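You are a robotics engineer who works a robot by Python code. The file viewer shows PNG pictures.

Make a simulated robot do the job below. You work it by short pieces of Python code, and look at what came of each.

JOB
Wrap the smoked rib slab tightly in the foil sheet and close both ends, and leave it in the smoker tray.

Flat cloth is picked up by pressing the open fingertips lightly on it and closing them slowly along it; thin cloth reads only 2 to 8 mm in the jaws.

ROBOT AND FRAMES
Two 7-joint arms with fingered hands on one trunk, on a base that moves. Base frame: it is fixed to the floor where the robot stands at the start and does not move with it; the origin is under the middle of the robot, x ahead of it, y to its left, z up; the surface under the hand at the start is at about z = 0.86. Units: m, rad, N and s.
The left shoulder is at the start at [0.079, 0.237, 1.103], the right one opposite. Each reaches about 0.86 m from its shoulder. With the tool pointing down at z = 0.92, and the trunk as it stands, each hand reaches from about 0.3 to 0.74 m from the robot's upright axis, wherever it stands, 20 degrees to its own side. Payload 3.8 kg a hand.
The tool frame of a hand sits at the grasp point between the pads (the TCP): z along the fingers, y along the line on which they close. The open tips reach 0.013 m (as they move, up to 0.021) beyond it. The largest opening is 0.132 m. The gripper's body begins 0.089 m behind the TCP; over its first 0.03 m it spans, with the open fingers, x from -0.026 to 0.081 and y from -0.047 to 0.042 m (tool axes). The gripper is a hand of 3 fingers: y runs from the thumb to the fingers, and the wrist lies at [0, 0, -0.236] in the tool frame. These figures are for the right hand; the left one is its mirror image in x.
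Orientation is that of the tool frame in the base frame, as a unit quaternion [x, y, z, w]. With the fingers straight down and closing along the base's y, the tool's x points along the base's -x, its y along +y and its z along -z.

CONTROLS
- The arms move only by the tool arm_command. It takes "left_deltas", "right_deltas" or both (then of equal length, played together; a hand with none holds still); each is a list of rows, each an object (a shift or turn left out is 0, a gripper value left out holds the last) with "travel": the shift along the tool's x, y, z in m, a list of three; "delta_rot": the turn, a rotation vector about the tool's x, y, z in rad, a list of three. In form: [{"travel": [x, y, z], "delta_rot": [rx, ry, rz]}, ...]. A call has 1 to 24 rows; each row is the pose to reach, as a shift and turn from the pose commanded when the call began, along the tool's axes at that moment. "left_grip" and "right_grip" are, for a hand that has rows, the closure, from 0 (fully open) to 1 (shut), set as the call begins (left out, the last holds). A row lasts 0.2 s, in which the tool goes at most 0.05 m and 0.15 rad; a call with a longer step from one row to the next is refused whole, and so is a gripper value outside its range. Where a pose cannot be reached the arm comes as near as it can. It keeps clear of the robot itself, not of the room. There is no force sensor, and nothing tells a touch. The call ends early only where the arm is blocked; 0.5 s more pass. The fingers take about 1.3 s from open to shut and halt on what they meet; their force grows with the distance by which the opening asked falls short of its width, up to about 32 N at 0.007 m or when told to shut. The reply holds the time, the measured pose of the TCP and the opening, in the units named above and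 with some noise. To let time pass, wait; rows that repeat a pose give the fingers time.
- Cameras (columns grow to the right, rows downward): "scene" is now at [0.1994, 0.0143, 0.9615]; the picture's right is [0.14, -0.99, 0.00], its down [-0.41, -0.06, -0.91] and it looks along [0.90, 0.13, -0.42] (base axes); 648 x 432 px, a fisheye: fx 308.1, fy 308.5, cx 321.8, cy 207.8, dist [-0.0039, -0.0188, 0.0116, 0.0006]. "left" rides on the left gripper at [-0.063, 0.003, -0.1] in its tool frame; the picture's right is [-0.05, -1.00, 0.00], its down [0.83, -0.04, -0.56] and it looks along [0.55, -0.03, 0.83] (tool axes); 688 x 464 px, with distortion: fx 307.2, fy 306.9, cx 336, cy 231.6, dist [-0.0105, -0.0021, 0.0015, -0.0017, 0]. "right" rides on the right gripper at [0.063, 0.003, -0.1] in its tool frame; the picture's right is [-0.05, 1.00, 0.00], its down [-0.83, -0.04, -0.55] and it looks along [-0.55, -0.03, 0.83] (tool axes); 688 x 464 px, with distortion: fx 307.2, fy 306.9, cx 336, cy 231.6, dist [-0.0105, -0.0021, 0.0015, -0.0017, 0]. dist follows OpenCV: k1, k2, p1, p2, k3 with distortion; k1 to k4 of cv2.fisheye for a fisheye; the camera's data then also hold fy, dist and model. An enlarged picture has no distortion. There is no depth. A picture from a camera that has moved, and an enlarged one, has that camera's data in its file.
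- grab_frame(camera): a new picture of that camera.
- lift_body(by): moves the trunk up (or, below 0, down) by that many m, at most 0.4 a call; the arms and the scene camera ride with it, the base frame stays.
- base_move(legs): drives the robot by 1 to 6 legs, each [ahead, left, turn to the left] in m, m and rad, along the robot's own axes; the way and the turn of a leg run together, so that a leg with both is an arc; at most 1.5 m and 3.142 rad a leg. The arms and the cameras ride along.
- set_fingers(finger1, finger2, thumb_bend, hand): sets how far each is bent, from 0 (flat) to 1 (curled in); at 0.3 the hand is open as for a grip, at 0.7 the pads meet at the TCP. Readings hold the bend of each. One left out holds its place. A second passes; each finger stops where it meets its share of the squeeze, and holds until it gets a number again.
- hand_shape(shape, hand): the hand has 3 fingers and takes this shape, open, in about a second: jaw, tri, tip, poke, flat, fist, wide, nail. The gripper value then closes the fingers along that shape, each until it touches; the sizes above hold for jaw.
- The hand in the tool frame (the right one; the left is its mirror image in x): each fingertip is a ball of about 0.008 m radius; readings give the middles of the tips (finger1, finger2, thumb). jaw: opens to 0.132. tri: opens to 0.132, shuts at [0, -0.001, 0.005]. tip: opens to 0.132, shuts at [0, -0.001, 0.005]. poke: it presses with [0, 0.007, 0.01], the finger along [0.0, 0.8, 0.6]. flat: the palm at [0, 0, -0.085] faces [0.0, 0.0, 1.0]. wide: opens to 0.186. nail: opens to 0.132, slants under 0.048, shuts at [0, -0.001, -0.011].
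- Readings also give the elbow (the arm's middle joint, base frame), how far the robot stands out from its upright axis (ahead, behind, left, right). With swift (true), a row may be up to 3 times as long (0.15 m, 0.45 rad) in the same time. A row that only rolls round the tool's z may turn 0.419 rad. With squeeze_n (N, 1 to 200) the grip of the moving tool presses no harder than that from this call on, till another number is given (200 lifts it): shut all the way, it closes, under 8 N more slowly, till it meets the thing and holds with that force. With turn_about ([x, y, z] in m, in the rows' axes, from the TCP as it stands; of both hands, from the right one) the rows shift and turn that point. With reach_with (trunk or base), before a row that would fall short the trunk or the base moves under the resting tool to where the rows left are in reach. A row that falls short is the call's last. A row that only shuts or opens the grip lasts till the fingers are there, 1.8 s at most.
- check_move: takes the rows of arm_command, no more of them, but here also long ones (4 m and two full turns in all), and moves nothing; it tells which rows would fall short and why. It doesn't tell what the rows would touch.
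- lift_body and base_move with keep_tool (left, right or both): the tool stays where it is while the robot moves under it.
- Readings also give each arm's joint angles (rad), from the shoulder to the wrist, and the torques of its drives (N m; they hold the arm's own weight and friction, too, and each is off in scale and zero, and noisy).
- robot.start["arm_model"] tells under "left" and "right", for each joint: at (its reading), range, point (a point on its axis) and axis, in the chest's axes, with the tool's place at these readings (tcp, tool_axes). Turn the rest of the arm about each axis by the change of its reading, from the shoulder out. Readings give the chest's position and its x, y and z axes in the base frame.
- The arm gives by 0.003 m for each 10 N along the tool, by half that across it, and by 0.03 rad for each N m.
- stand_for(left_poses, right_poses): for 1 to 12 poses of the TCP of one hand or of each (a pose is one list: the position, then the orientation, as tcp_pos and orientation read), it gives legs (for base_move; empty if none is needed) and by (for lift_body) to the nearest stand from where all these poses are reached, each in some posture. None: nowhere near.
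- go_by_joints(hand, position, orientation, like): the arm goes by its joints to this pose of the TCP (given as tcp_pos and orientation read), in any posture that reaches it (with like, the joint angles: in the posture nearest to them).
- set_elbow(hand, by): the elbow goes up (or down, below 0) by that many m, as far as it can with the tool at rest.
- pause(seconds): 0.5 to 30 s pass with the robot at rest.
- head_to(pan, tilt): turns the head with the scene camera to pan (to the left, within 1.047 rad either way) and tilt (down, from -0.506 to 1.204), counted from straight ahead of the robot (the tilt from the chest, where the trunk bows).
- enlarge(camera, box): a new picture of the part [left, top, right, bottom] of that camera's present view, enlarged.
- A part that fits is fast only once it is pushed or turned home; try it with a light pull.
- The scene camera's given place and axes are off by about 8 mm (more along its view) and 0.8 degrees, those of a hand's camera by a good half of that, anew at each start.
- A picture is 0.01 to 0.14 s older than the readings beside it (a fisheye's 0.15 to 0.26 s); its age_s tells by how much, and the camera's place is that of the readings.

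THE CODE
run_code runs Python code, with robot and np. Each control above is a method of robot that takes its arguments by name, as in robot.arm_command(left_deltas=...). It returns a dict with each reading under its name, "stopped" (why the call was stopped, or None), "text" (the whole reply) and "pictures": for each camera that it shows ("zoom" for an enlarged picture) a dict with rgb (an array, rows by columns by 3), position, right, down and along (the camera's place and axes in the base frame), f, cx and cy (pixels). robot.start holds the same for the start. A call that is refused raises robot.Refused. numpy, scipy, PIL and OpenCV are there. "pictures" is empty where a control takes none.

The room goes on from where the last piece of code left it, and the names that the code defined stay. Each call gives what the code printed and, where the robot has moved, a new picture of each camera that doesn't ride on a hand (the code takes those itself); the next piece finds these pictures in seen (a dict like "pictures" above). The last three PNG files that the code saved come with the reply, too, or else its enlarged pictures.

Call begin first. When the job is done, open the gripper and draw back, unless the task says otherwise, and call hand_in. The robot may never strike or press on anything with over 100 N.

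Request:
begin()

```text
The code runs in /workdir/runs/start0.
t: 0.0
left_tcp_pos: [0.5041, 0.3194, 0.9881]
left_orientation: [0.0, 1.0, 0.001, 0.0]
left_grip_width: 0.132
left_shape: jaw
left_bend: [0.3, 0.3, 0.3]
left_fingertips: [[-0.0119, 0.0742, 0.0051], [0.0118, 0.0737, 0.0056], [0.0011, -0.0748, 0.0041]]
left_joint angles: [1.588, 1.367, -0.752, 1.717, -1.47, 1.887, -0.817]
left_joint torques: [14.59, 9.24, 4.5, -0.8, -0.03, -0.04, 0.07]
left_elbow: [0.2796, 0.4877, 1.1267]
right_tcp_pos: [0.3616, -0.0838, 1.1028]
right_orientation: [0.002, 1.0, 0.001, 0.0]
right_grip_width: 0.1319
right_shape: jaw
right_bend: [0.3, 0.3, 0.3]
right_fingertips: [[0.0122, 0.0739, 0.0054], [-0.0121, 0.074, 0.0049], [-0.0005, -0.0762, 0.0038]]
right_joint angles: [2.14, 0.953, -0.859, 1.972, 2.077, -1.953, 0.094]
right_joint torques: [9.86, 4.69, 5.59, -1.82, 0.0, -0.09, 0.0]
right_elbow: [0.3601, -0.3557, 1.2143]
trunk travel left (down, up): [-0.4, 0.082]
robot x, y, heading: [-0.0009, -0.004, -0.003]
stands out: [0.592, 0.28, 0.562, 0.426]
chest position: [0.0349, -0.0005, 1.1009]
chest axes: [[0.9148, 0.0, -0.4039], [0.0, 1.0, 0.0], [0.4039, 0.0, 0.9148]]
head pan, tilt: [0.14, 0.431]
at 0 s; pictures: scene
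```

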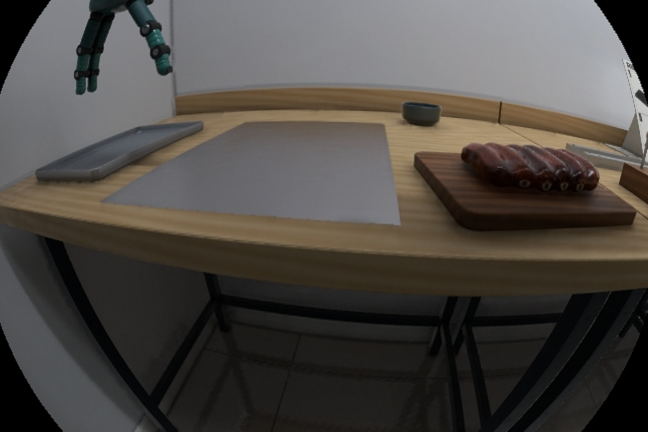

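```python
import numpy as np, json
from PIL import Image
print(robot.start.keys())
print(robot.start['arm_model'])
for c in ['left','right']:
    r=robot.grab_frame(camera=c)
    p=r['pictures'][c]
    print({k:v for k,v in p.items() if k!='rgb'})
    Image.fromarray(p['rgb']).save(f'{c}0.png')
p=robot.start['pictures']['scene']
print({k:v for k,v in p.items() if k!='rgb'})
print([m for m in dir(robot) if not m.startswith('_')])
```

```text
dict_keys(['stopped', 'text', 't', 'left_tcp_pos', 'left_orientation', 'left_grip_width', 'left_shape', 'left_bend', 'left_fingertips', 'left_joint angles', 'left_joint torques', 'left_elbow', 'right_tcp_pos', 'right_orientation', 'right_grip_width', 'right_shape', 'right_bend', 'right_fingertips', 'right_joint angles', 'right_joint torques', 'right_elbow', 'trunk travel left (down, up)', 'robot x, y, heading', 'stands out', 'chest position', 'chest axes', 'head pan, tilt', 'pictures', 'arm_model'])
{'left': {'at': [1.58842, 1.36712, -0.75206, 1.7174, -1.46957, 1.88705, -0.81734], 'range': [[-1.15192, 2.96706], [-0.40143, 2.56563], [-2.56563, 2.56563], [0.03491, 2.51327], [-2.86234, 2.86234], [-2.00713, 2.00713], [-3.00197, 3.00197]], 'point': [[0.02, 0.1739, 0.0], [0.0404, 0.2368, 0.0198], [0.0871, 0.3175, 0.0457], [0.2133, 0.4899, 0.124], [0.2784, 0.4501, 0.1882], [0.3813, 0.3186, 0.3025], [0.4035, 0.3186, 0.2522]], 'axis': [[0.0, -0.9553, -0.2955], [-0.0177, -0.2955, 0.9552], [-0.4825, -0.8342, -0.267], [0.6516, -0.1382, -0.7459], [-0.5085, 0.65, -0.5647], [0.6258, 0.7295, 0.2761], [-0.4039, 0.0002, 0.9148]], 'slides': [False, False, False, False, False, False, False], 'tcp': [0.4767, 0.3185, 0.0863], 'tool_axes': [[-0.9148, -0.0002, -0.4039], [-0.0001, 1.0, -0.0003], [0.4039, -0.0002, -0.9148]]}, 'right': {'at': [2.13995, 0.95225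, -0.85888, 1.97257, 2.07781, -1.95337, 0.09407], 'range': [[-1.15192, 2.96706], [-0.40143, 2.56563], [-2.56563, 2.56563], [0.03491, 2.51327], [-2.86234, 2.86234], [-2.00713, 2.00713], [-3.00197, 3.00197]], 'point': [[0.02, -0.1739, 0.0], [0.0372, -0.2336, 0.03], [0.1019, -0.2775, 0.0869], [0.2541, -0.3558, 0.237], [0.2508, -0.2708, 0.2891], [0.2044, -0.084, 0.3514], [0.2266, -0.0839, 0.3011]], 'axis': [[0.0, -0.9553, 0.2955], [0.5389, -0.2489, -0.8048], [0.6695, -0.4533, 0.5885], [-0.742, -0.3707, 0.5586], [-0.2295, 0.9234, 0.3078], [0.9109, 0.0924, 0.4021], [0.4037, 0.001, -0.9149]], 'slides': [False, False, False, False, False, False, False], 'tcp': [0.2998, -0.0837, 0.1352], 'tool_axes': [[-0.9149, 0.0016, -0.4037], [0.0011, 1.0, 0.0016], [0.4037, 0.001, -0.9149]]}}
{'position': array([0.5668, 0.3226, 1.0869]), 'right': array([ 0.052 , -0.9986,  0.    ]), 'down': array([-0.8307, -0.0432,  0.5551]), 'along': array([-0.5543, -0.0289, -0.8318]), 'f': 307.2, 'cx': 336.0, 'cy': 231.6, 'fy': 306.9, 'dist': array([-0.0105, -0.0021,  0.0015, -0.0017,  0.    ]), 'model': 'radial', 'age_s': 0.019}
{'position': array([ 0.2986, -0.081 ,  1.2048]), 'right': array([0.0549, 0.9985, 0.0016]), 'down': array([ 0.831 , -0.0465,  0.5543]), 'along': array([ 0.5536, -0.029 , -0.8323]), 'f': 307.2, 'cx': 336.0, 'cy': 231.6, 'fy': 306.9, 'dist': array([-0.0105, -0.0021,  0.0015, -0.0017,  0.    ]), 'model': 'radial', 'age_s': 0.038}
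{'position': array([0.1994, 0.0143, 0.9615]), 'right': array([ 0.14  , -0.9902,  0.    ]), 'down': array([-0.4137, -0.0585, -0.9085]), 'along': array([ 0.8996,  0.1272, -0.4178]), 'f': 308.1, 'cx': 321.8, 'cy': 207.8, 'fy': 308.5, 'dist': array([-0.0039, -0.0188,  0.0116,  0.0006]), 'model': 'fisheye', 'age_s': 0.184}
['Refused', 'start']
at 0 s; pictures: left0.png, right0.png
```

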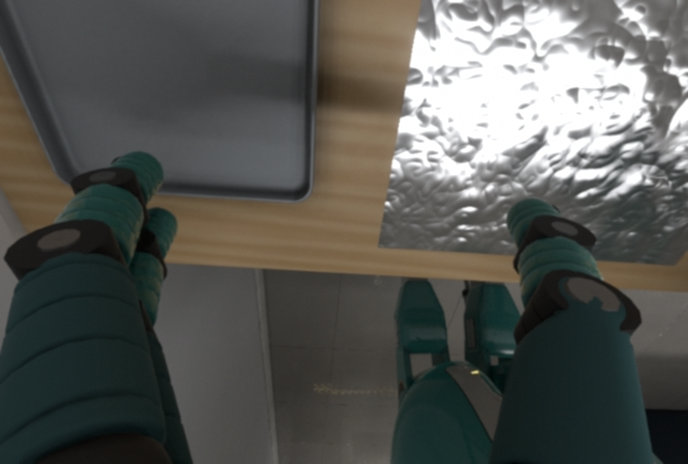

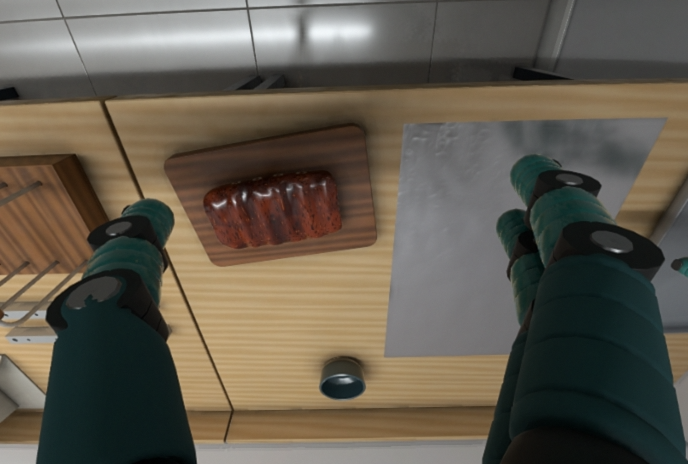

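```python
import cv2
from scipy.spatial.transform import Rotation as Rot
np.set_printoptions(precision=4,suppress=True,linewidth=150)
def ray(p,u,v):
    K=np.array([[p['f'],0,p['cx']],[0,p.get('fy',p['f']),p['cy']],[0,0,1.]])
    pt=np.array([[[u,v]]],float)
    m=p.get('model')
    if m=='fisheye': x=cv2.fisheye.undistortPoints(pt,K,np.array(p['dist'],float))[0,0]
    elif m=='radial': x=cv2.undistortPoints(pt,K,np.array(p['dist'],float))[0,0]
    else: x=np.array([(u-p['cx'])/p['f'],(v-p['cy'])/p.get('fy',p['f'])])
    d=x[0]*np.array(p['right'])+x[1]*np.array(p['down'])+np.array(p['along'])
    return np.array(p['position']),d/np.linalg.norm(d)
def onz(p,u,v,z=0.86):
    o,d=ray(p,u,v); return o+d*(z-o[2])/d[2]
def proj(p,P):
    P=np.atleast_2d(np.array(P,float))
    R=np.array([p['right'],p['down'],p['along']])
    c=(P-np.array(p['position']))@R.T
    K=np.array([[p['f'],0,p['cx']],[0,p.get('fy',p['f']),p['cy']],[0,0,1.]])
    m=p.get('model')
    if m=='fisheye': x=cv2.fisheye.projectPoints(c.reshape(-1,1,3),np.zeros(3),np.zeros(3),K,np.array(p['dist'],float))[0]
    elif m=='radial': x=cv2.projectPoints(c.reshape(-1,1,3),np.zeros(3),np.zeros(3),K,np.array(p['dist'],float))[0]
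    else: x=cv2.projectPoints(c.reshape(-1,1,3),np.zeros(3),np.zeros(3),K,np.zeros(5))[0]
    return x.reshape(-1,2)
def tri(obs):
    A=np.zeros((3,3));b=np.zeros(3);rs=[]
    for p,u,v in obs:
        o,d=ray(p,u,v);M=np.eye(3)-np.outer(d,d);A+=M;b+=M@o;rs.append((o,M))
    P=np.linalg.solve(A,b)
    return P,[round(float(np.linalg.norm(M@(P-o))),4) for o,M in rs]
def grab(c,name=None,scale=1):
    p=robot.grab_frame(camera=c)['pictures'][c]
    if name:
        im=Image.fromarray(p['rgb'])
        if scale!=1: im=im.resize((int(im.width*scale),int(im.height*scale)),Image.LANCZOS)
        im.save(name)
    return p
L0=grab('left');R0=grab('right');S0=grab('scene')
print('foil', tri([(R0,403,123),(S0,401,225)]), tri([(R0,667,118),(S0,104,202),(L0,378,246)]), tri([(R0,384,357),(S0,385,123)]))
for n,pts in dict(foil=[(403,123),(667,118),(384,357)],board=[(165,157),(364,124),(378,243),(215,267)]).items():
    print(n,[onz(R0,*q) for q in pts])
print([onz(S0,*q) for q in [(401,225),(104,202),(385,123),(246,122)]])
print([onz(L0,*q) for q in [(378,246),(310,200),(60,185)]])
z=robot.enlarge(camera='scene',box=[400,110,648,250])
Image.fromarray(z['pictures']['zoom']['rgb']).save('z1.png')
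z=robot.enlarge(camera='scene',box=[10,90,260,230])
Image.fromarray(z['pictures']['zoom']['rgb']).save('z2.png')
z=robot.enlarge(camera='right',box=[150,110,400,280])
Image.fromarray(z['pictures']['zoom']['rgb']).save('z3.png')
```

```text
foil (array([ 0.3877, -0.0134,  0.8648]), [0.0006, 0.0006]) (array([0.401 , 0.2746, 0.8599]), [0.0063, 0.0063, 0.0009]) (array([ 0.7925, -0.0228,  0.8728]), [0.0013, 0.0013])
foil [array([ 0.3892, -0.0118,  0.86  ]), array([0.3971, 0.2806, 0.86  ]), array([ 0.8123, -0.0192,  0.86  ])]
board [array([ 0.4125, -0.2855,  0.86  ]), array([ 0.388 , -0.0545,  0.86  ]), array([ 0.5501, -0.036 ,  0.86  ]), array([ 0.58  , -0.2726,  0.86  ])]
[array([ 0.3967, -0.0153,  0.86  ]), array([0.401 , 0.2651, 0.86  ]), array([ 0.8744, -0.0293,  0.86  ]), array([0.8541, 0.2804, 0.86  ])]
[array([0.4017, 0.2754, 0.86  ]), array([0.446 , 0.3379, 0.86  ]), array([0.4498, 0.5404, 0.86  ])]
at 0 s; pictures: z1.png, z2.png, z3.png
```

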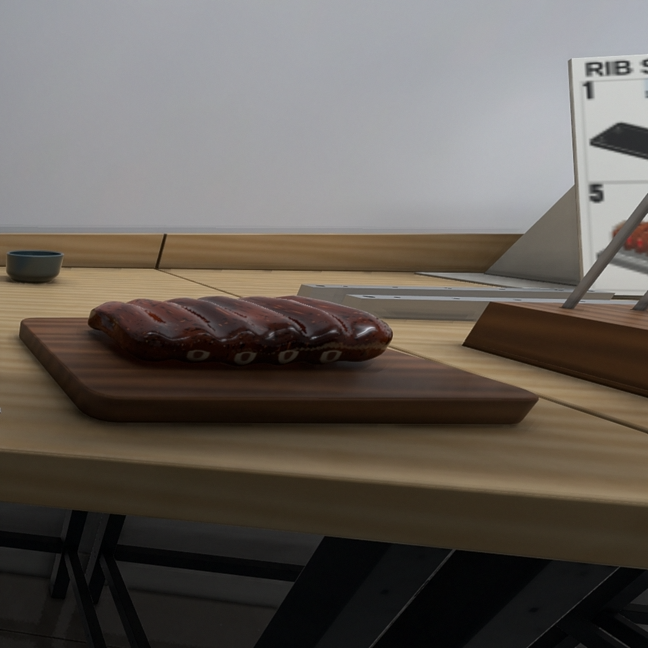

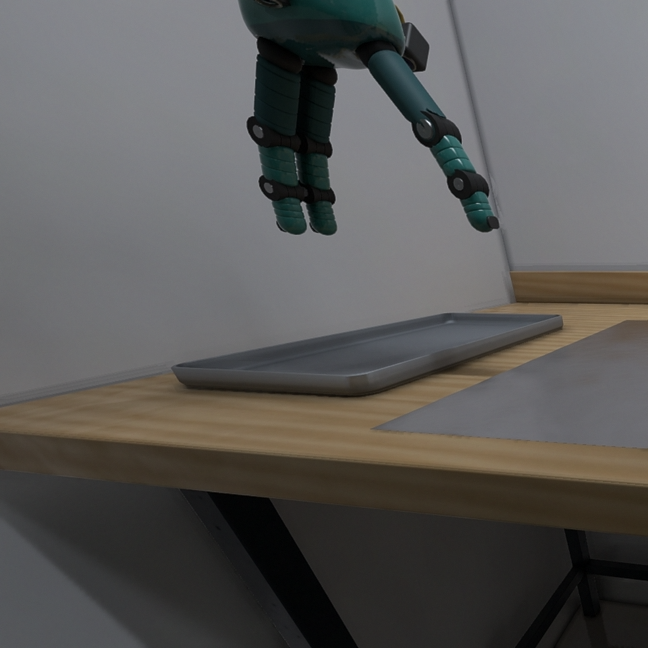

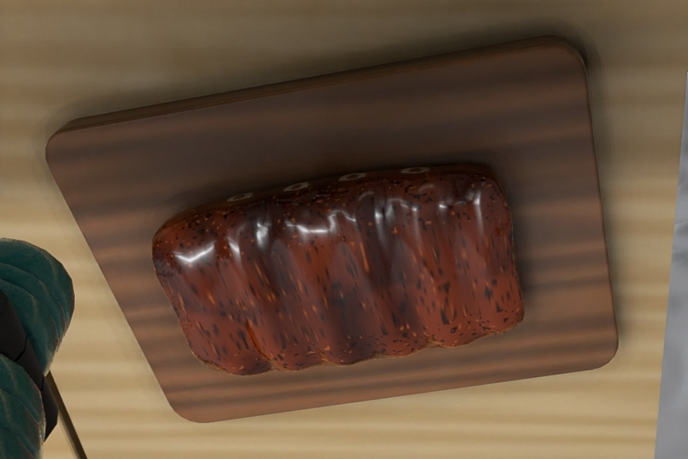

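```python
r=robot.head_to(pan=-0.75,tilt=0.1)
p=grab('scene','s1.png',1.5)
z=robot.enlarge(camera='scene',box=[250,90,520,270])
Image.fromarray(z['pictures']['zoom']['rgb']).save('z1.png')
r=robot.head_to(pan=0.7,tilt=0.2)
p=grab('scene','s2.png',1.5)
r=robot.head_to(pan=0.14,tilt=0.3)
print(r['text'])
```

```text
t: 4.9
left_tcp_pos: [0.5041, 0.3194, 0.9881]
left_orientation: [0.0, 1.0, 0.001, 0.0]
left_grip_width: 0.132
left_shape: jaw
left_bend: [0.3, 0.3, 0.3]
left_fingertips: [[-0.0119, 0.0742, 0.0051], [0.0118, 0.0737, 0.0056], [0.0011, -0.0748, 0.0041]]
left_joint angles: [1.588, 1.367, -0.752, 1.717, -1.47, 1.887, -0.817]
left_joint torques: [14.54, 9.43, 4.03, -0.14, -0.07, -0.01, 0.06]
left_elbow: [0.2796, 0.4877, 1.1267]
right_tcp_pos: [0.3616, -0.0838, 1.1028]
right_orientation: [0.002, 1.0, 0.001, 0.0]
right_grip_width: 0.1319
right_shape: jaw
right_bend: [0.3, 0.3, 0.3]
right_fingertips: [[0.0122, 0.0739, 0.0054], [-0.0121, 0.074, 0.0049], [-0.0005, -0.0762, 0.0038]]
right_joint angles: [2.14, 0.953, -0.859, 1.972, 2.077, -1.953, 0.094]
right_joint torques: [9.83, 5.26, 5.3, -2.01, 0.07, -0.06, 0.04]
right_elbow: [0.3601, -0.3557, 1.2143]
trunk travel left (down, up): [-0.4, 0.082]
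robot x, y, heading: [-0.0009, -0.004, -0.003]
stands out: [0.592, 0.28, 0.562, 0.426]
chest position: [0.0349, -0.0005, 1.1009]
chest axes: [[0.9148, 0.0, -0.4039], [0.0, 1.0, 0.0], [0.4039, 0.0, 0.9148]]
head pan, tilt: [0.14, 0.302]
at 5 s; pictures: scene, s1.png, z1.png, s2.png
```

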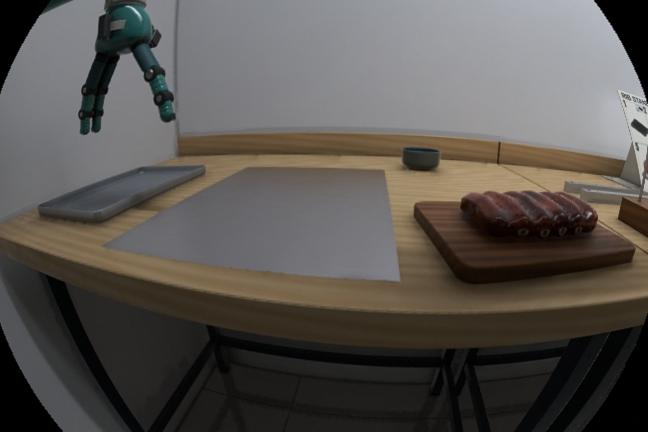

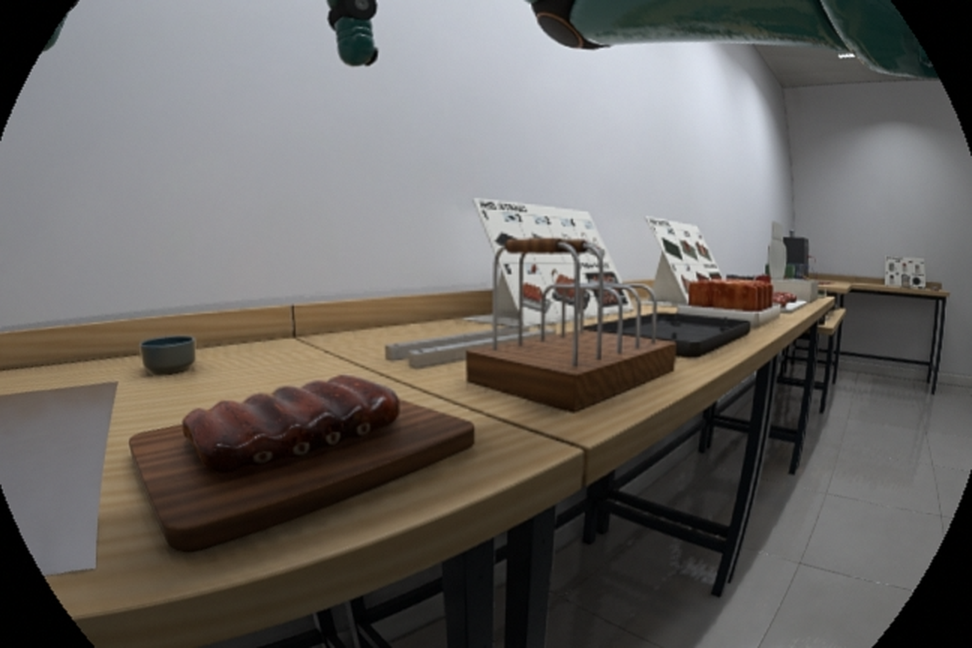

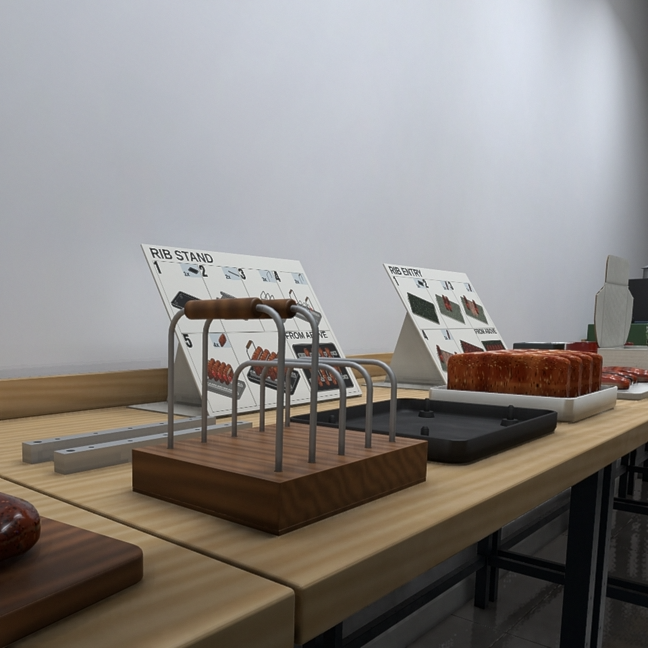

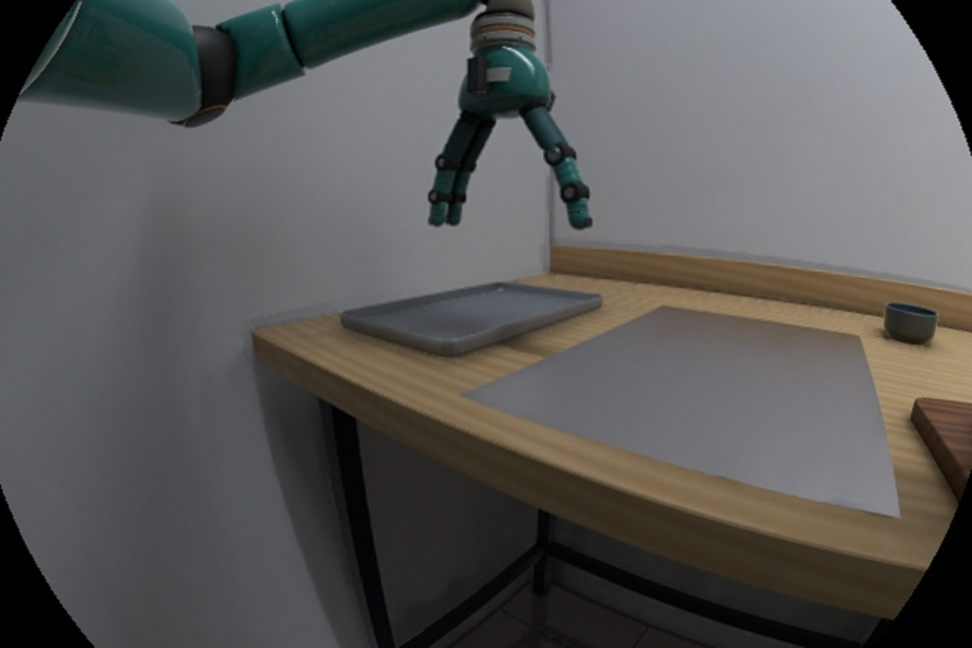

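```python
import time
ST={'r':r}
def meas(h,r=None):
    r=r or ST['r']
    return np.array(r[h+'_tcp_pos'],float),Rot.from_quat(r[h+'_orientation'])
CMD={h:meas(h) for h in ['left','right']}
def sync(h=None):
    for k in ([h] if h else ['left','right']): CMD[k]=meas(k)
def ori(z,y):
    z=np.array(z,float);z/=np.linalg.norm(z);y=np.array(y,float);y=y-z*(y@z);y/=np.linalg.norm(y)
    return Rot.from_matrix(np.array([np.cross(y,z),y,z]).T)
def down(yaw_deg):
    a=np.radians(yaw_deg); return ori([0,0,-1],[np.cos(a),np.sin(a),0])   # yaw = direction of tool y (thumb->fingers)
def interp(start,wps,step,rstep):
    out=[];p0,R0_=start
    for p1,R1 in wps:
        p1=p0 if p1 is None else np.array(p1,float); R1=R0_ if R1 is None else R1
        rv=(R0_.inv()*R1).as_rotvec()
        n=max(1,int(np.ceil(max(np.linalg.norm(p1-p0)/step,np.linalg.norm(rv)/rstep)-1e-6)))
        for i in range(1,n+1): out.append((p0+(p1-p0)*i/n,R0_*Rot.from_rotvec(rv*i/n)))
        p0,R0_=p1,R1
    return out
def rows(start,poses):
    p0,R0_=start
    return [{'travel':R0_.inv().apply(p-p0).tolist(),'delta_rot':(R0_.inv()*R).as_rotvec().tolist()} for p,R in poses]
def show(h,r=None):
    r=r or ST['r'];p,R=meas(h,r)
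    print(h,'t',r['t'],'p',p,'err',p-CMD[h][0],'rerr %.3f'%(CMD[h][1].inv()*R).magnitude(),'w',r[h+'_grip_width'],'bend',r[h+'_bend'],'elb',r[h+'_elbow'],'stop',r['stopped'])
def tips(h,r=None):
    r=r or ST['r'];p,R=meas(h,r);return p+R.apply(np.array(r[h+'_fingertips']))
def play(paths,grips={},quiet=False,**kw):
    n=max(len(v) for v in paths.values())
    paths={h:v+[v[-1]]*(n-len(v)) for h,v in paths.items()}
    i=0
    while i<n:
        j=min(n,i+24)
        while j>i+1 and any((CMD[h][1].inv()*v[k][1]).magnitude()>2.9 for h,v in paths.items() for k in range(i,j)): j-=1
        a=dict(kw)
        for h,v in paths.items():
            a[h+'_deltas']=rows(CMD[h],v[i:j])
            if i==0 and h in grips: a[h+'_grip']=grips[h]
        r=robot.arm_command(**a);ST['r']=r
        for h,v in paths.items(): CMD[h]=v[j-1]
        if r['stopped']:
            print('STOPPED',r['stopped']);print(r['text'][:600])
            for h in paths: show(h); sync(h)
            return False
        i=j
    if not quiet:
        for h in paths: show(h)
    return True
def go(h,wps,step=0.04,rstep=0.12,grip=None,**kw):
    if isinstance(wps,tuple): wps=[wps]
    return play({h:interp(CMD[h],wps,step,rstep)},{} if grip is None else {h:grip},**kw)
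def grip(h,g,**kw):
    return play({h:[CMD[h]]},{h:g},**kw)
def check(h,wps):
    if isinstance(wps,tuple): wps=[wps]
    ps=interp(CMD[h],wps,0.15,0.5)
    r=robot.check_move(**{h+'_deltas':rows(CMD[h],ps)});print(r['text'])
t0=time.time()
check('right',([0.40,-0.15,1.02],down(90)))
go('right',([0.40,-0.15,1.02],down(90)))
print(time.time()-t0)
R1=grab('right','r1.png',1.5)
print(ST['r']['text'])
```

```text
every row is in reach
right fingertips at the last pose, as now bent (base frame): [[0.389, -0.076, 1.016], [0.413, -0.076, 1.016], [0.401, -0.225, 1.017]]
right t 6.1 p [ 0.4022 -0.1509  1.0191] err [ 0.0022 -0.0009 -0.0009] rerr 0.005 w 0.1319 bend [0.3, 0.3, 0.3] elb [0.3233, -0.4342, 1.1946] stop None
1.5957951545715332
t: 6.1
left_tcp_pos: [0.5041, 0.3198, 0.9877]
left_orientation: [0.0, 1.0, 0.001, 0.0]
left_grip_width: 0.132
left_shape: jaw
left_bend: [0.3, 0.3, 0.3]
left_fingertips: [[-0.0119, 0.0742, 0.0051], [0.0118, 0.0737, 0.0056], [0.0011, -0.0748, 0.0041]]
left_joint angles: [1.573, 1.361, -0.754, 1.716, -1.477, 1.88, -0.82]
left_joint torques: [15.42, 9.01, 4.0, -0.54, -0.01, 0.01, -0.01]
left_elbow: [0.2769, 0.4905, 1.1284]
right_tcp_pos: [0.4022, -0.1509, 1.0191]
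right_orientation: [0.002, 1.0, 0.001, -0.001]
right_grip_width: 0.1319
right_shape: jaw
right_bend: [0.3, 0.3, 0.3]
right_fingertips: [[0.0122, 0.0739, 0.0054], [-0.0121, 0.074, 0.0049], [-0.0005, -0.0762, 0.0038]]
right_joint angles: [2.005, 1.215, -1.079, 2.093, 1.934, -1.735, -0.183]
right_joint torques: [10.26, 4.06, 6.39, -1.71, 0.07, -0.13, 0.0]
right_elbow: [0.3233, -0.4342, 1.1946]
right joints allow a turn about the tool's z of: [3.316, -2.793]
trunk travel left (down, up): [-0.4, 0.082]
robot x, y, heading: [-0.0009, -0.004, -0.003]
stands out: [0.592, 0.28, 0.562, 0.498]
chest position: [0.0317, -0.0005, 1.1045]
chest axes: [[0.9181, -0.0001, -0.3963], [0.0, 1.0, -0.0003], [0.3963, 0.0003, 0.9181]]
head pan, tilt: [0.14, 0.302]
at 6 s; pictures: scene, r1.png
```

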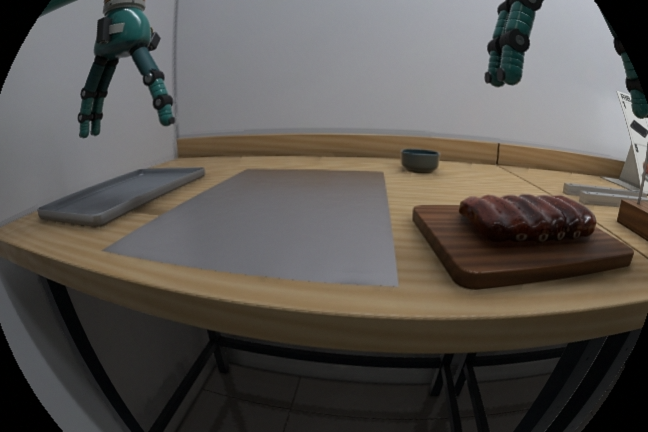

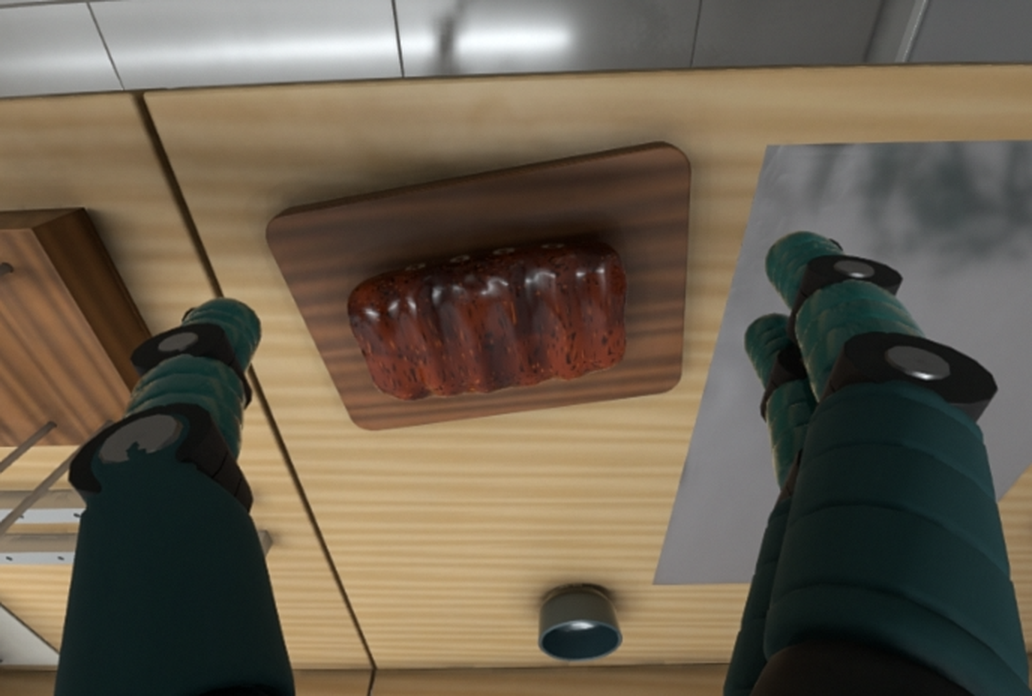

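```python
from PIL import ImageDraw
def topdown(p,z,xr,yr,res=0.0005,name=None,grid=0.05):
    xs=np.arange(xr[1],xr[0],-res);ys=np.arange(yr[1],yr[0],-res)
    X,Y=np.meshgrid(xs,ys,indexing='ij')
    P=np.stack([X,Y,np.full_like(X,z)],-1).reshape(-1,3)
    R=np.array([p['right'],p['down'],p['along']]);c=(P-np.array(p['position']))@R.T
    a=c[:,0]/c[:,2];b=c[:,1]/c[:,2];r2=a*a+b*b;m=p.get('model')
    if m=='fisheye':
        rr=np.sqrt(r2)+1e-9;th=np.arctan(rr);k=p['dist'];td=th*(1+k[0]*th**2+k[1]*th**4+k[2]*th**6+k[3]*th**8);a=a*td/rr;b=b*td/rr
    elif m=='radial':
        k=p['dist'];f=1+k[0]*r2+k[1]*r2**2;a,b=a*f+2*k[2]*a*b+k[3]*(r2+2*a*a),b*f+k[2]*(r2+2*b*b)+2*k[3]*a*b
    u=(a*p['f']+p['cx']);v=(b*p.get('fy',p['f'])+p['cy']);bad=(c[:,2]<=0.01)|(r2>(30 if m=='fisheye' else 3));u[bad]=-9
    im=cv2.remap(p['rgb'],u.reshape(X.shape).astype('f4'),v.reshape(X.shape).astype('f4'),cv2.INTER_CUBIC)
    im=Image.fromarray(im);d=ImageDraw.Draw(im,'RGBA')
    for x in np.arange(np.ceil(xr[0]/grid)*grid,xr[1],grid):
        vv=(xr[1]-x)/res;d.line([(0,vv),(im.width,vv)],fill=(0,255,255,70));d.text((2,vv-11),'x%.2f'%x,fill=(255,255,0))
    for y in np.arange(np.ceil(yr[0]/grid)*grid,yr[1],grid):
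        uu=(yr[1]-y)/res;d.line([(uu,0),(uu,im.height)],fill=(0,255,255,70));d.text((uu+2,2),'y%.2f'%y,fill=(255,255,0))
    if name: im.save(name)
    return im
def cat(ims,name,vert=False):
    ims=[Image.fromarray(i) if isinstance(i,np.ndarray) else i for i in ims]
    if vert:
        o=Image.new('RGB',(max(i.width for i in ims),sum(i.height for i in ims)));y=0
        for i in ims: o.paste(i,(0,y));y+=i.height
    else:
        o=Image.new('RGB',(sum(i.width for i in ims),max(i.height for i in ims)));x=0
        for i in ims: o.paste(i,(x,0));x+=i.width
    o.save(name)
cat([topdown(R0,0.893,(0.35,0.6),(-0.32,0.0)),topdown(R1,0.893,(0.35,0.6),(-0.32,0.0))],'t1.png')
print('foil corners',tri([(R0,403,123),(R1,768/1.5,145/1.5)]),tri([(R0,384,357),(R1,653/1.5,584/1.5)]))
print('table edge',tri([(R0,103,99),(R1,143/1.5,92/1.5)]))
S1=seen['scene']
z=robot.enlarge(camera='scene',box=[440,170,620,270]);Z=z['pictures']['zoom']
Image.fromarray(Z['rgb']).save('z1.png')
print({k:v for k,v in Z.items() if k!='rgb'})
```

```text
foil corners (array([ 0.3876, -0.0134,  0.8684]), [0.0007, 0.0007]) (array([ 0.7964, -0.0208,  0.8702]), [0.0005, 0.0005])
table edge (array([ 0.3493, -0.3425,  0.8387]), [0.0007, 0.0007])
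{'position': array([0.2016, 0.0147, 0.9791]), 'right': array([ 0.1395, -0.9902,  0.0003]), 'down': array([-0.2941, -0.0417, -0.9548]), 'along': array([ 0.9455,  0.1332, -0.2971]), 'f': 580.0, 'cx': -234.7, 'cy': 286.9, 'age_s': 0.214}
at 6 s; pictures: t1.png, z1.png
```

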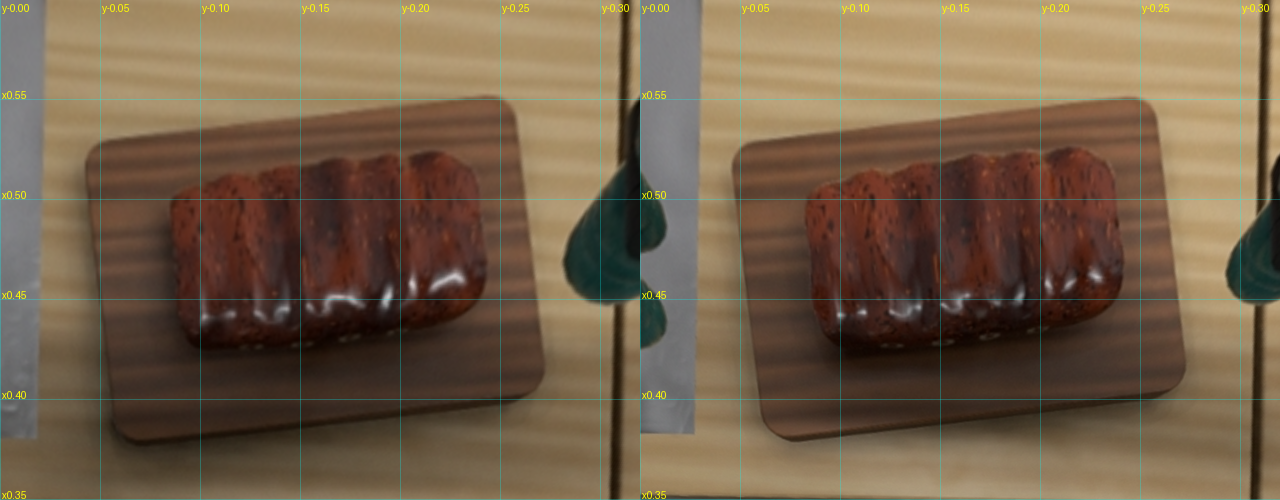

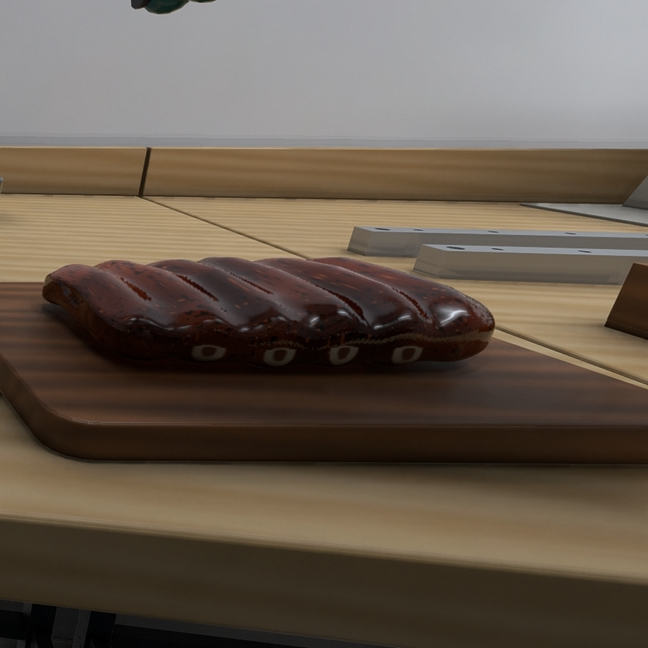

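```python
go('right',[([0.55,-0.12,1.0],down(90)),([0.63,-0.12,0.96],None),([0.63,-0.12,0.895],None)])
def probe(h,z0,z1,dz=0.001,lim=0.0016):
    base=None;log=[]
    for z in np.arange(z0,z1-1e-6,-dz):
        p=CMD[h][0].copy();p[2]=z
        go(h,(p,None),quiet=True)
        r=ST['r'];e=meas(h)[0][2]-z
        log.append(e)
        print('%.4f e %.4f'%(z,e),'tipz',tips(h)[:,2],r[h+'_bend'],r[h+'_joint torques'])
        if len(log)>3 and e-np.mean(log[:3])>lim: break
probe('right',0.888,0.868,0.001)
go('right',(CMD['right'][0]+[0,0,0.03],None))
```

```text
right t 8.4 p [ 0.6311 -0.1204  0.8973] err [ 0.0011 -0.0004  0.0023] rerr 0.004 w 0.1319 bend [0.3, 0.3, 0.3] elb [0.394, -0.303, 1.1235] stop None
0.8880 e 0.0021 tipz [0.8848 0.8853 0.8861] [0.3, 0.3, 0.3] [14.98, 6.71, 6.01, -0.33, -0.01, 0.01, -0.06]
0.8870 e 0.0024 tipz [0.8841 0.8846 0.8854] [0.3, 0.3, 0.3] [14.45, 7.02, 5.5, -0.02, 0.03, 0.0, -0.02]
0.8860 e 0.0011 tipz [0.8818 0.8823 0.8831] [0.3, 0.3, 0.3] [14.13, 7.53, 5.44, -0.15, -0.01, -0.08, -0.03]
0.8850 e 0.0002 tipz [0.8799 0.8804 0.8812] [0.3, 0.3, 0.3] [14.15, 7.2, 5.68, -0.04, 0.04, 0.0, -0.07]
0.8840 e 0.0012 tipz [0.8798 0.8803 0.8814] [0.3, 0.3, 0.3] [14.64, 8.21, 5.85, 0.44, 0.05, 0.08, -0.04]
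0.8830 e 0.0023 tipz [0.88   0.8805 0.8813] [0.3, 0.3, 0.3] [14.82, 8.22, 5.51, 0.01, 0.09, -0.12, -0.05]
0.8820 e 0.0008 tipz [0.8775 0.878  0.8788] [0.3, 0.3, 0.3] [14.71, 7.3, 5.84, -0.19, 0.01, 0.01, 0.02]
0.8810 e 0.0018 tipz [0.8775 0.878  0.8788] [0.3, 0.3, 0.3] [14.53, 8.07, 6.23, -0.05, 0.12, -0.05, 0.02]
0.8800 e 0.0013 tipz [0.876  0.8765 0.8773] [0.3, 0.3, 0.3] [14.44, 7.26, 5.48, 0.07, -0.02, 0.03, 0.0]
0.8790 e 0.0014 tipz [0.8751 0.8756 0.8764] [0.3, 0.3, 0.3] [15.18, 7.57, 6.03, -0.63, 0.13, -0.24, -0.07]
0.8780 e 0.0012 tipz [0.8739 0.8744 0.8752] [0.3, 0.3, 0.3] [14.54, 7.29, 5.82, -0.09, 0.0, -0.02, -0.03]
0.8770 e 0.0015 tipz [0.8732 0.8737 0.8745] [0.3, 0.3, 0.3] [14.4, 7.54, 6.11, -0.13, -0.02, 0.01, -0.01]
0.8760 e 0.0008 tipz [0.8715 0.872  0.8728] [0.3, 0.3, 0.3] [14.77, 7.25, 5.87, 0.07, 0.01, 0.03, -0.03]
0.8750 e -0.0002 tipz [0.8695 0.87   0.8708] [0.3, 0.3, 0.3] [14.6, 7.2, 5.69, 0.28, 0.01, -0.02, 0.04]
0.8740 e 0.0004 tipz [0.8691 0.8696 0.8704] [0.3, 0.3, 0.3] [15.17, 7.41, 5.58, -0.3, -0.06, -0.05, -0.03]
0.8730 e -0.0003 tipz [0.8674 0.8679 0.8687] [0.3, 0.3, 0.3] [14.49, 7.77, 5.77, -0.04, 0.09, -0.01, 0.03]
0.8720 e 0.0003 tipz [0.867  0.8675 0.8683] [0.3, 0.3, 0.3] [14.22, 7.19, 5.41, 0.06, 0.1, -0.03, -0.03]
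0.8710 e 0.0012 tipz [0.8669 0.8674 0.8682] [0.3, 0.3, 0.3] [13.5, 7.24, 5.33, 0.4, 0.01, 0.03, 0.03]
0.8700 e 0.0017 tipz [0.8664 0.8669 0.8677] [0.3, 0.3, 0.3] [12.97, 6.95, 4.71, 0.59, 0.08, 0.02, -0.04]
0.8690 e 0.0027 tipz [0.8664 0.8669 0.8677] [0.3, 0.3, 0.3] [12.47, 7.41, 4.43, 0.26, 0.02, 0.05, -0.06]
0.8680 e 0.0044 tipz [0.8673 0.8678 0.8683] [0.3, 0.3, 0.3] [11.77, 6.13, 4.37, -0.34, 0.06, 0.03, -0.04]
right t 19.0 p [ 0.6307 -0.1187  0.8984] err [0.0007 0.0013 0.0004] rerr 0.004 w 0.1317 bend [0.3, 0.3, 0.29] elb [0.3955, -0.3006, 1.1225] stop None
at 19 s; pictures: scene
```

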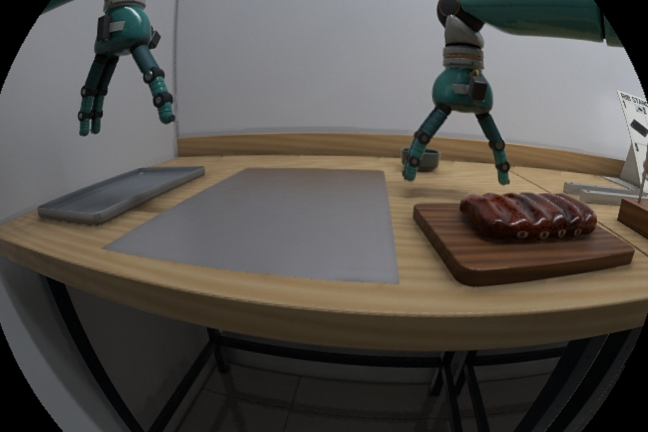

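```python
TZ=0.860
go('right',[([0.63,-0.12,0.97],None),([0.45,0.02,0.96],None)])
KIN={}
ims=[]
def zoom(c,box,name=None):
    z=robot.enlarge(camera=c,box=[int(b) for b in box])['pictures']['zoom']
    if name: Image.fromarray(z['rgb']).save(name)
    return z
def zoomat(c,P,half,name=None):
    p=grab(c);u,v=proj(p,P)[0];H,W=p['rgb'].shape[:2]
    hw=half;hh=half if c=='scene' else half*H/W
    u=np.clip(u,hw,W-hw);v=np.clip(v,hh,H-hh)
    return zoom(c,[u-hw,v-hh,u+hw,v+hh],name)
for g in [0,0.1,0.2,0.3,0.4,0.5,0.6,0.7,0.8,0.9,1.0]:
    grip('right',g,quiet=True);r=ST['r']
    KIN[('jaw',g)]=np.array(r['right_fingertips'])
    print(g,r['right_grip_width'],r['right_bend'],r['right_fingertips'])
    if g in (0,0.6,1.0): ims.append(Image.fromarray(zoomat('scene',[0.45,0.02,1.02],110)['rgb']).resize((480,480)))
cat(ims,'a.png');ims=[]
for s,g in [('nail',0.8),('flat',None),('poke',None),('fist',None)]:
    r=robot.hand_shape(shape=s,hand='right');ST['r']=r
    if g: grip('right',g,quiet=True)
    r=ST['r'];print(s,r['right_grip_width'],r['right_bend'],r['right_fingertips'])
    ims.append(Image.fromarray(zoomat('scene',[0.45,0.02,1.02],110)['rgb']).resize((400,400)))
cat(ims,'b.png')
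ST['r']=robot.hand_shape(shape='jaw',hand='right')
```

```text
right t 21.2 p [0.4526 0.0182 0.9599] err [ 0.0026 -0.0018 -0.0001] rerr 0.004 w 0.1313 bend [0.3, 0.3, 0.31] elb [0.3966, -0.2707, 1.1631] stop None
0 0.1313 [0.3, 0.3, 0.31] [[0.0122, 0.0739, 0.0054], [-0.0121, 0.074, 0.0049], [-0.0002, -0.0761, 0.0033]]
0.1 0.1128 [0.35, 0.35, 0.36] [[0.0118, 0.0654, 0.0059], [-0.0119, 0.0649, 0.0057], [0.0001, -0.0657, 0.0046]]
0.2 0.1036 [0.38, 0.38, 0.39] [[0.0124, 0.0599, 0.0053], [-0.0118, 0.0597, 0.0053], [0.0003, -0.0625, 0.0049]]
0.3 0.0917 [0.42, 0.42, 0.42] [[0.0121, 0.0535, 0.0054], [-0.0121, 0.0538, 0.0049], [0.0, -0.0558, 0.0037]]
0.4 0.0793 [0.46, 0.46, 0.46] [[0.0127, 0.0472, 0.0054], [-0.0128, 0.0472, 0.0053], [0.0001, -0.0481, 0.0041]]
0.5 0.0658 [0.5, 0.5, 0.5] [[0.012, 0.0406, 0.005], [-0.0118, 0.0403, 0.0057], [-0.0004, -0.042, 0.0037]]
0.6 0.0518 [0.54, 0.54, 0.54] [[0.0117, 0.0335, 0.0045], [-0.0115, 0.0341, 0.0054], [-0.0003, -0.0346, 0.0035]]
0.7 0.0382 [0.58, 0.58, 0.59] [[0.0121, 0.0285, 0.0065], [-0.0116, 0.0281, 0.0064], [0.0006, -0.0284, 0.0041]]
0.8 0.0263 [0.62, 0.62, 0.62] [[0.0114, 0.0214, 0.0049], [-0.0122, 0.0216, 0.005], [-0.0004, -0.0211, 0.0037]]
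0.9 0.0131 [0.66, 0.66, 0.65] [[0.0119, 0.014, 0.005], [-0.0123, 0.0134, 0.005], [-0.0005, -0.016, 0.0044]]
1.0 0.0 [0.73, 0.73, 0.71] [[0.0121, 0.0025, 0.004], [-0.0115, 0.0017, 0.0039], [0.0002, -0.0031, 0.002]]
nail 0.0268 [0.68, 0.68, 0.51] [[0.0125, 0.0206, -0.0108], [-0.0117, 0.0206, -0.0112], [-0.0003, -0.0226, -0.0122]]
flat 0.0 [0.57, 0.57, 0.2] [[0.0123, 0.0222, 0.0154], [-0.0128, 0.0238, 0.0155], [0.0, 0.0216, 0.0015]]
poke 0.0 [0.73, 0.73, 1.0] [[0.012, 0.0153, -0.0193], [-0.0128, 0.0154, -0.0184], [0.0004, 0.0272, -0.014]]
fist 0.0 [1.0, 1.0, 0.9] [[0.0119, -0.0369, -0.0753], [-0.0118, -0.0354, -0.0769], [0.0005, 0.0084, -0.0044]]
at 41 s; pictures: scene, a.png, b.png
```

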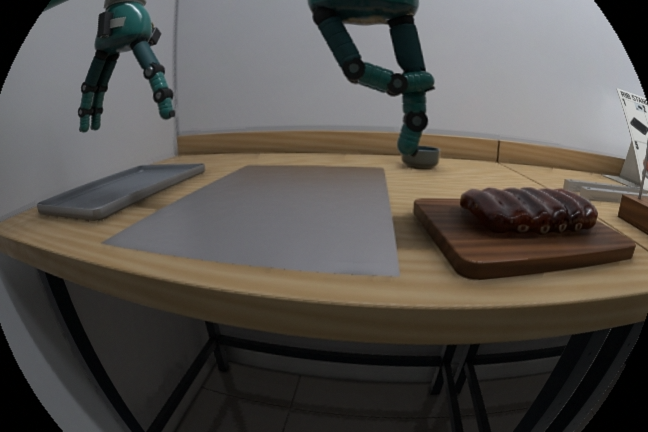

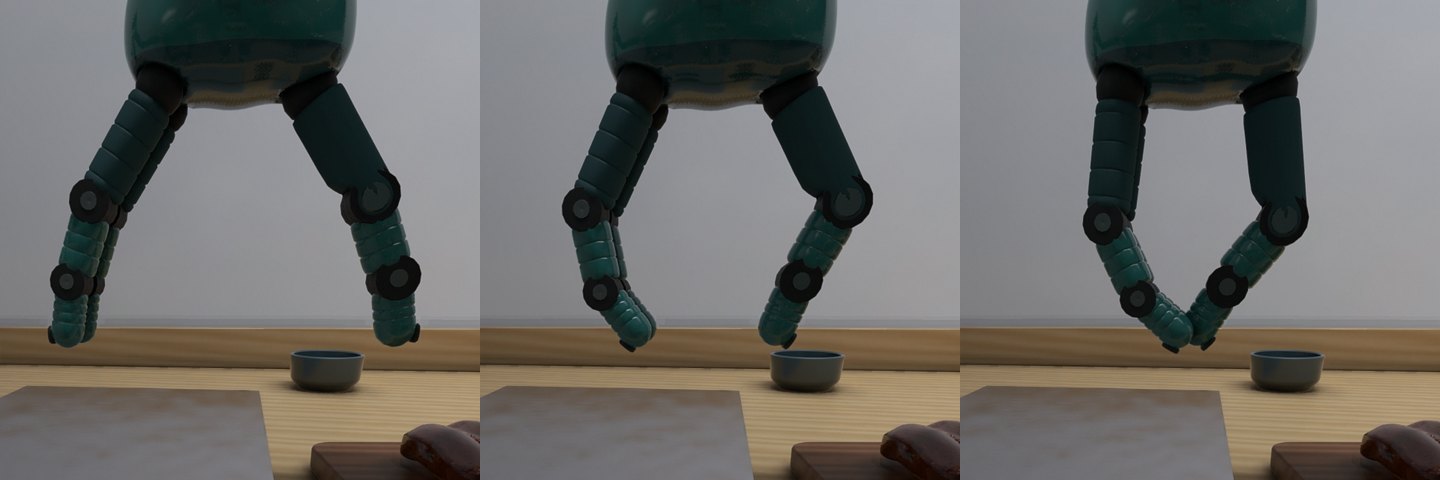

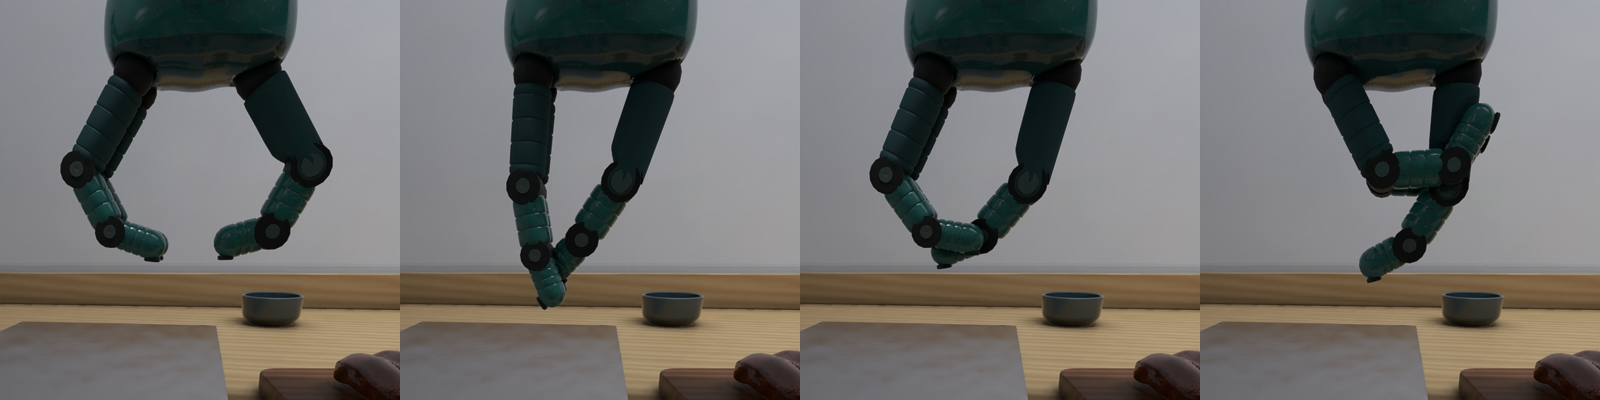

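```python
go('right',[([0.415,0.13,0.93],down(90)),([0.415,0.13,0.885],None)],grip=0)
print(ST['r']['right_fingertips'])
t0=time.time()
probe('right',0.880,0.8715,0.001,lim=0.002)
print(time.time()-t0)
zoomat('scene',[0.41,0.13,0.88],110,'a.png')
p=grab('right','b.png',1.5)
```

```text
right t 44.0 p [0.4154 0.1299 0.8843] err [ 0.0004 -0.0001 -0.0007] rerr 0.004 w 0.058 bend [0.98, 0.98, 0.31] elb [0.3972, -0.1683, 1.1239] stop None
[[0.0118, -0.0447, -0.0297], [-0.0128, -0.0446, -0.0294], [0.0005, -0.0301, 0.0132]]
0.8800 e 0.0033 tipz [0.913  0.9128 0.8703] [0.98, 0.98, 0.31] [11.28, 4.96, 4.55, -0.64, 0.06, 0.27, -0.04]
0.8790 e 0.0041 tipz [0.9131 0.9129 0.869 ] [0.98, 0.98, 0.31] [10.89, 3.88, 4.78, -0.69, -0.08, 0.99, -0.06]
0.8780 e 0.0062 tipz [0.9141 0.9138 0.87  ] [0.98, 0.98, 0.31] [9.09, 5.73, 3.07, -0.23, 0.07, 0.07, -0.04]
0.8770 e 0.0072 tipz [0.914  0.9138 0.87  ] [0.98, 0.98, 0.31] [7.78, 5.64, 2.35, 0.12, 0.47, 0.11, 0.04]
36.20884823799133
at 48 s; pictures: scene, a.png, b.png
```

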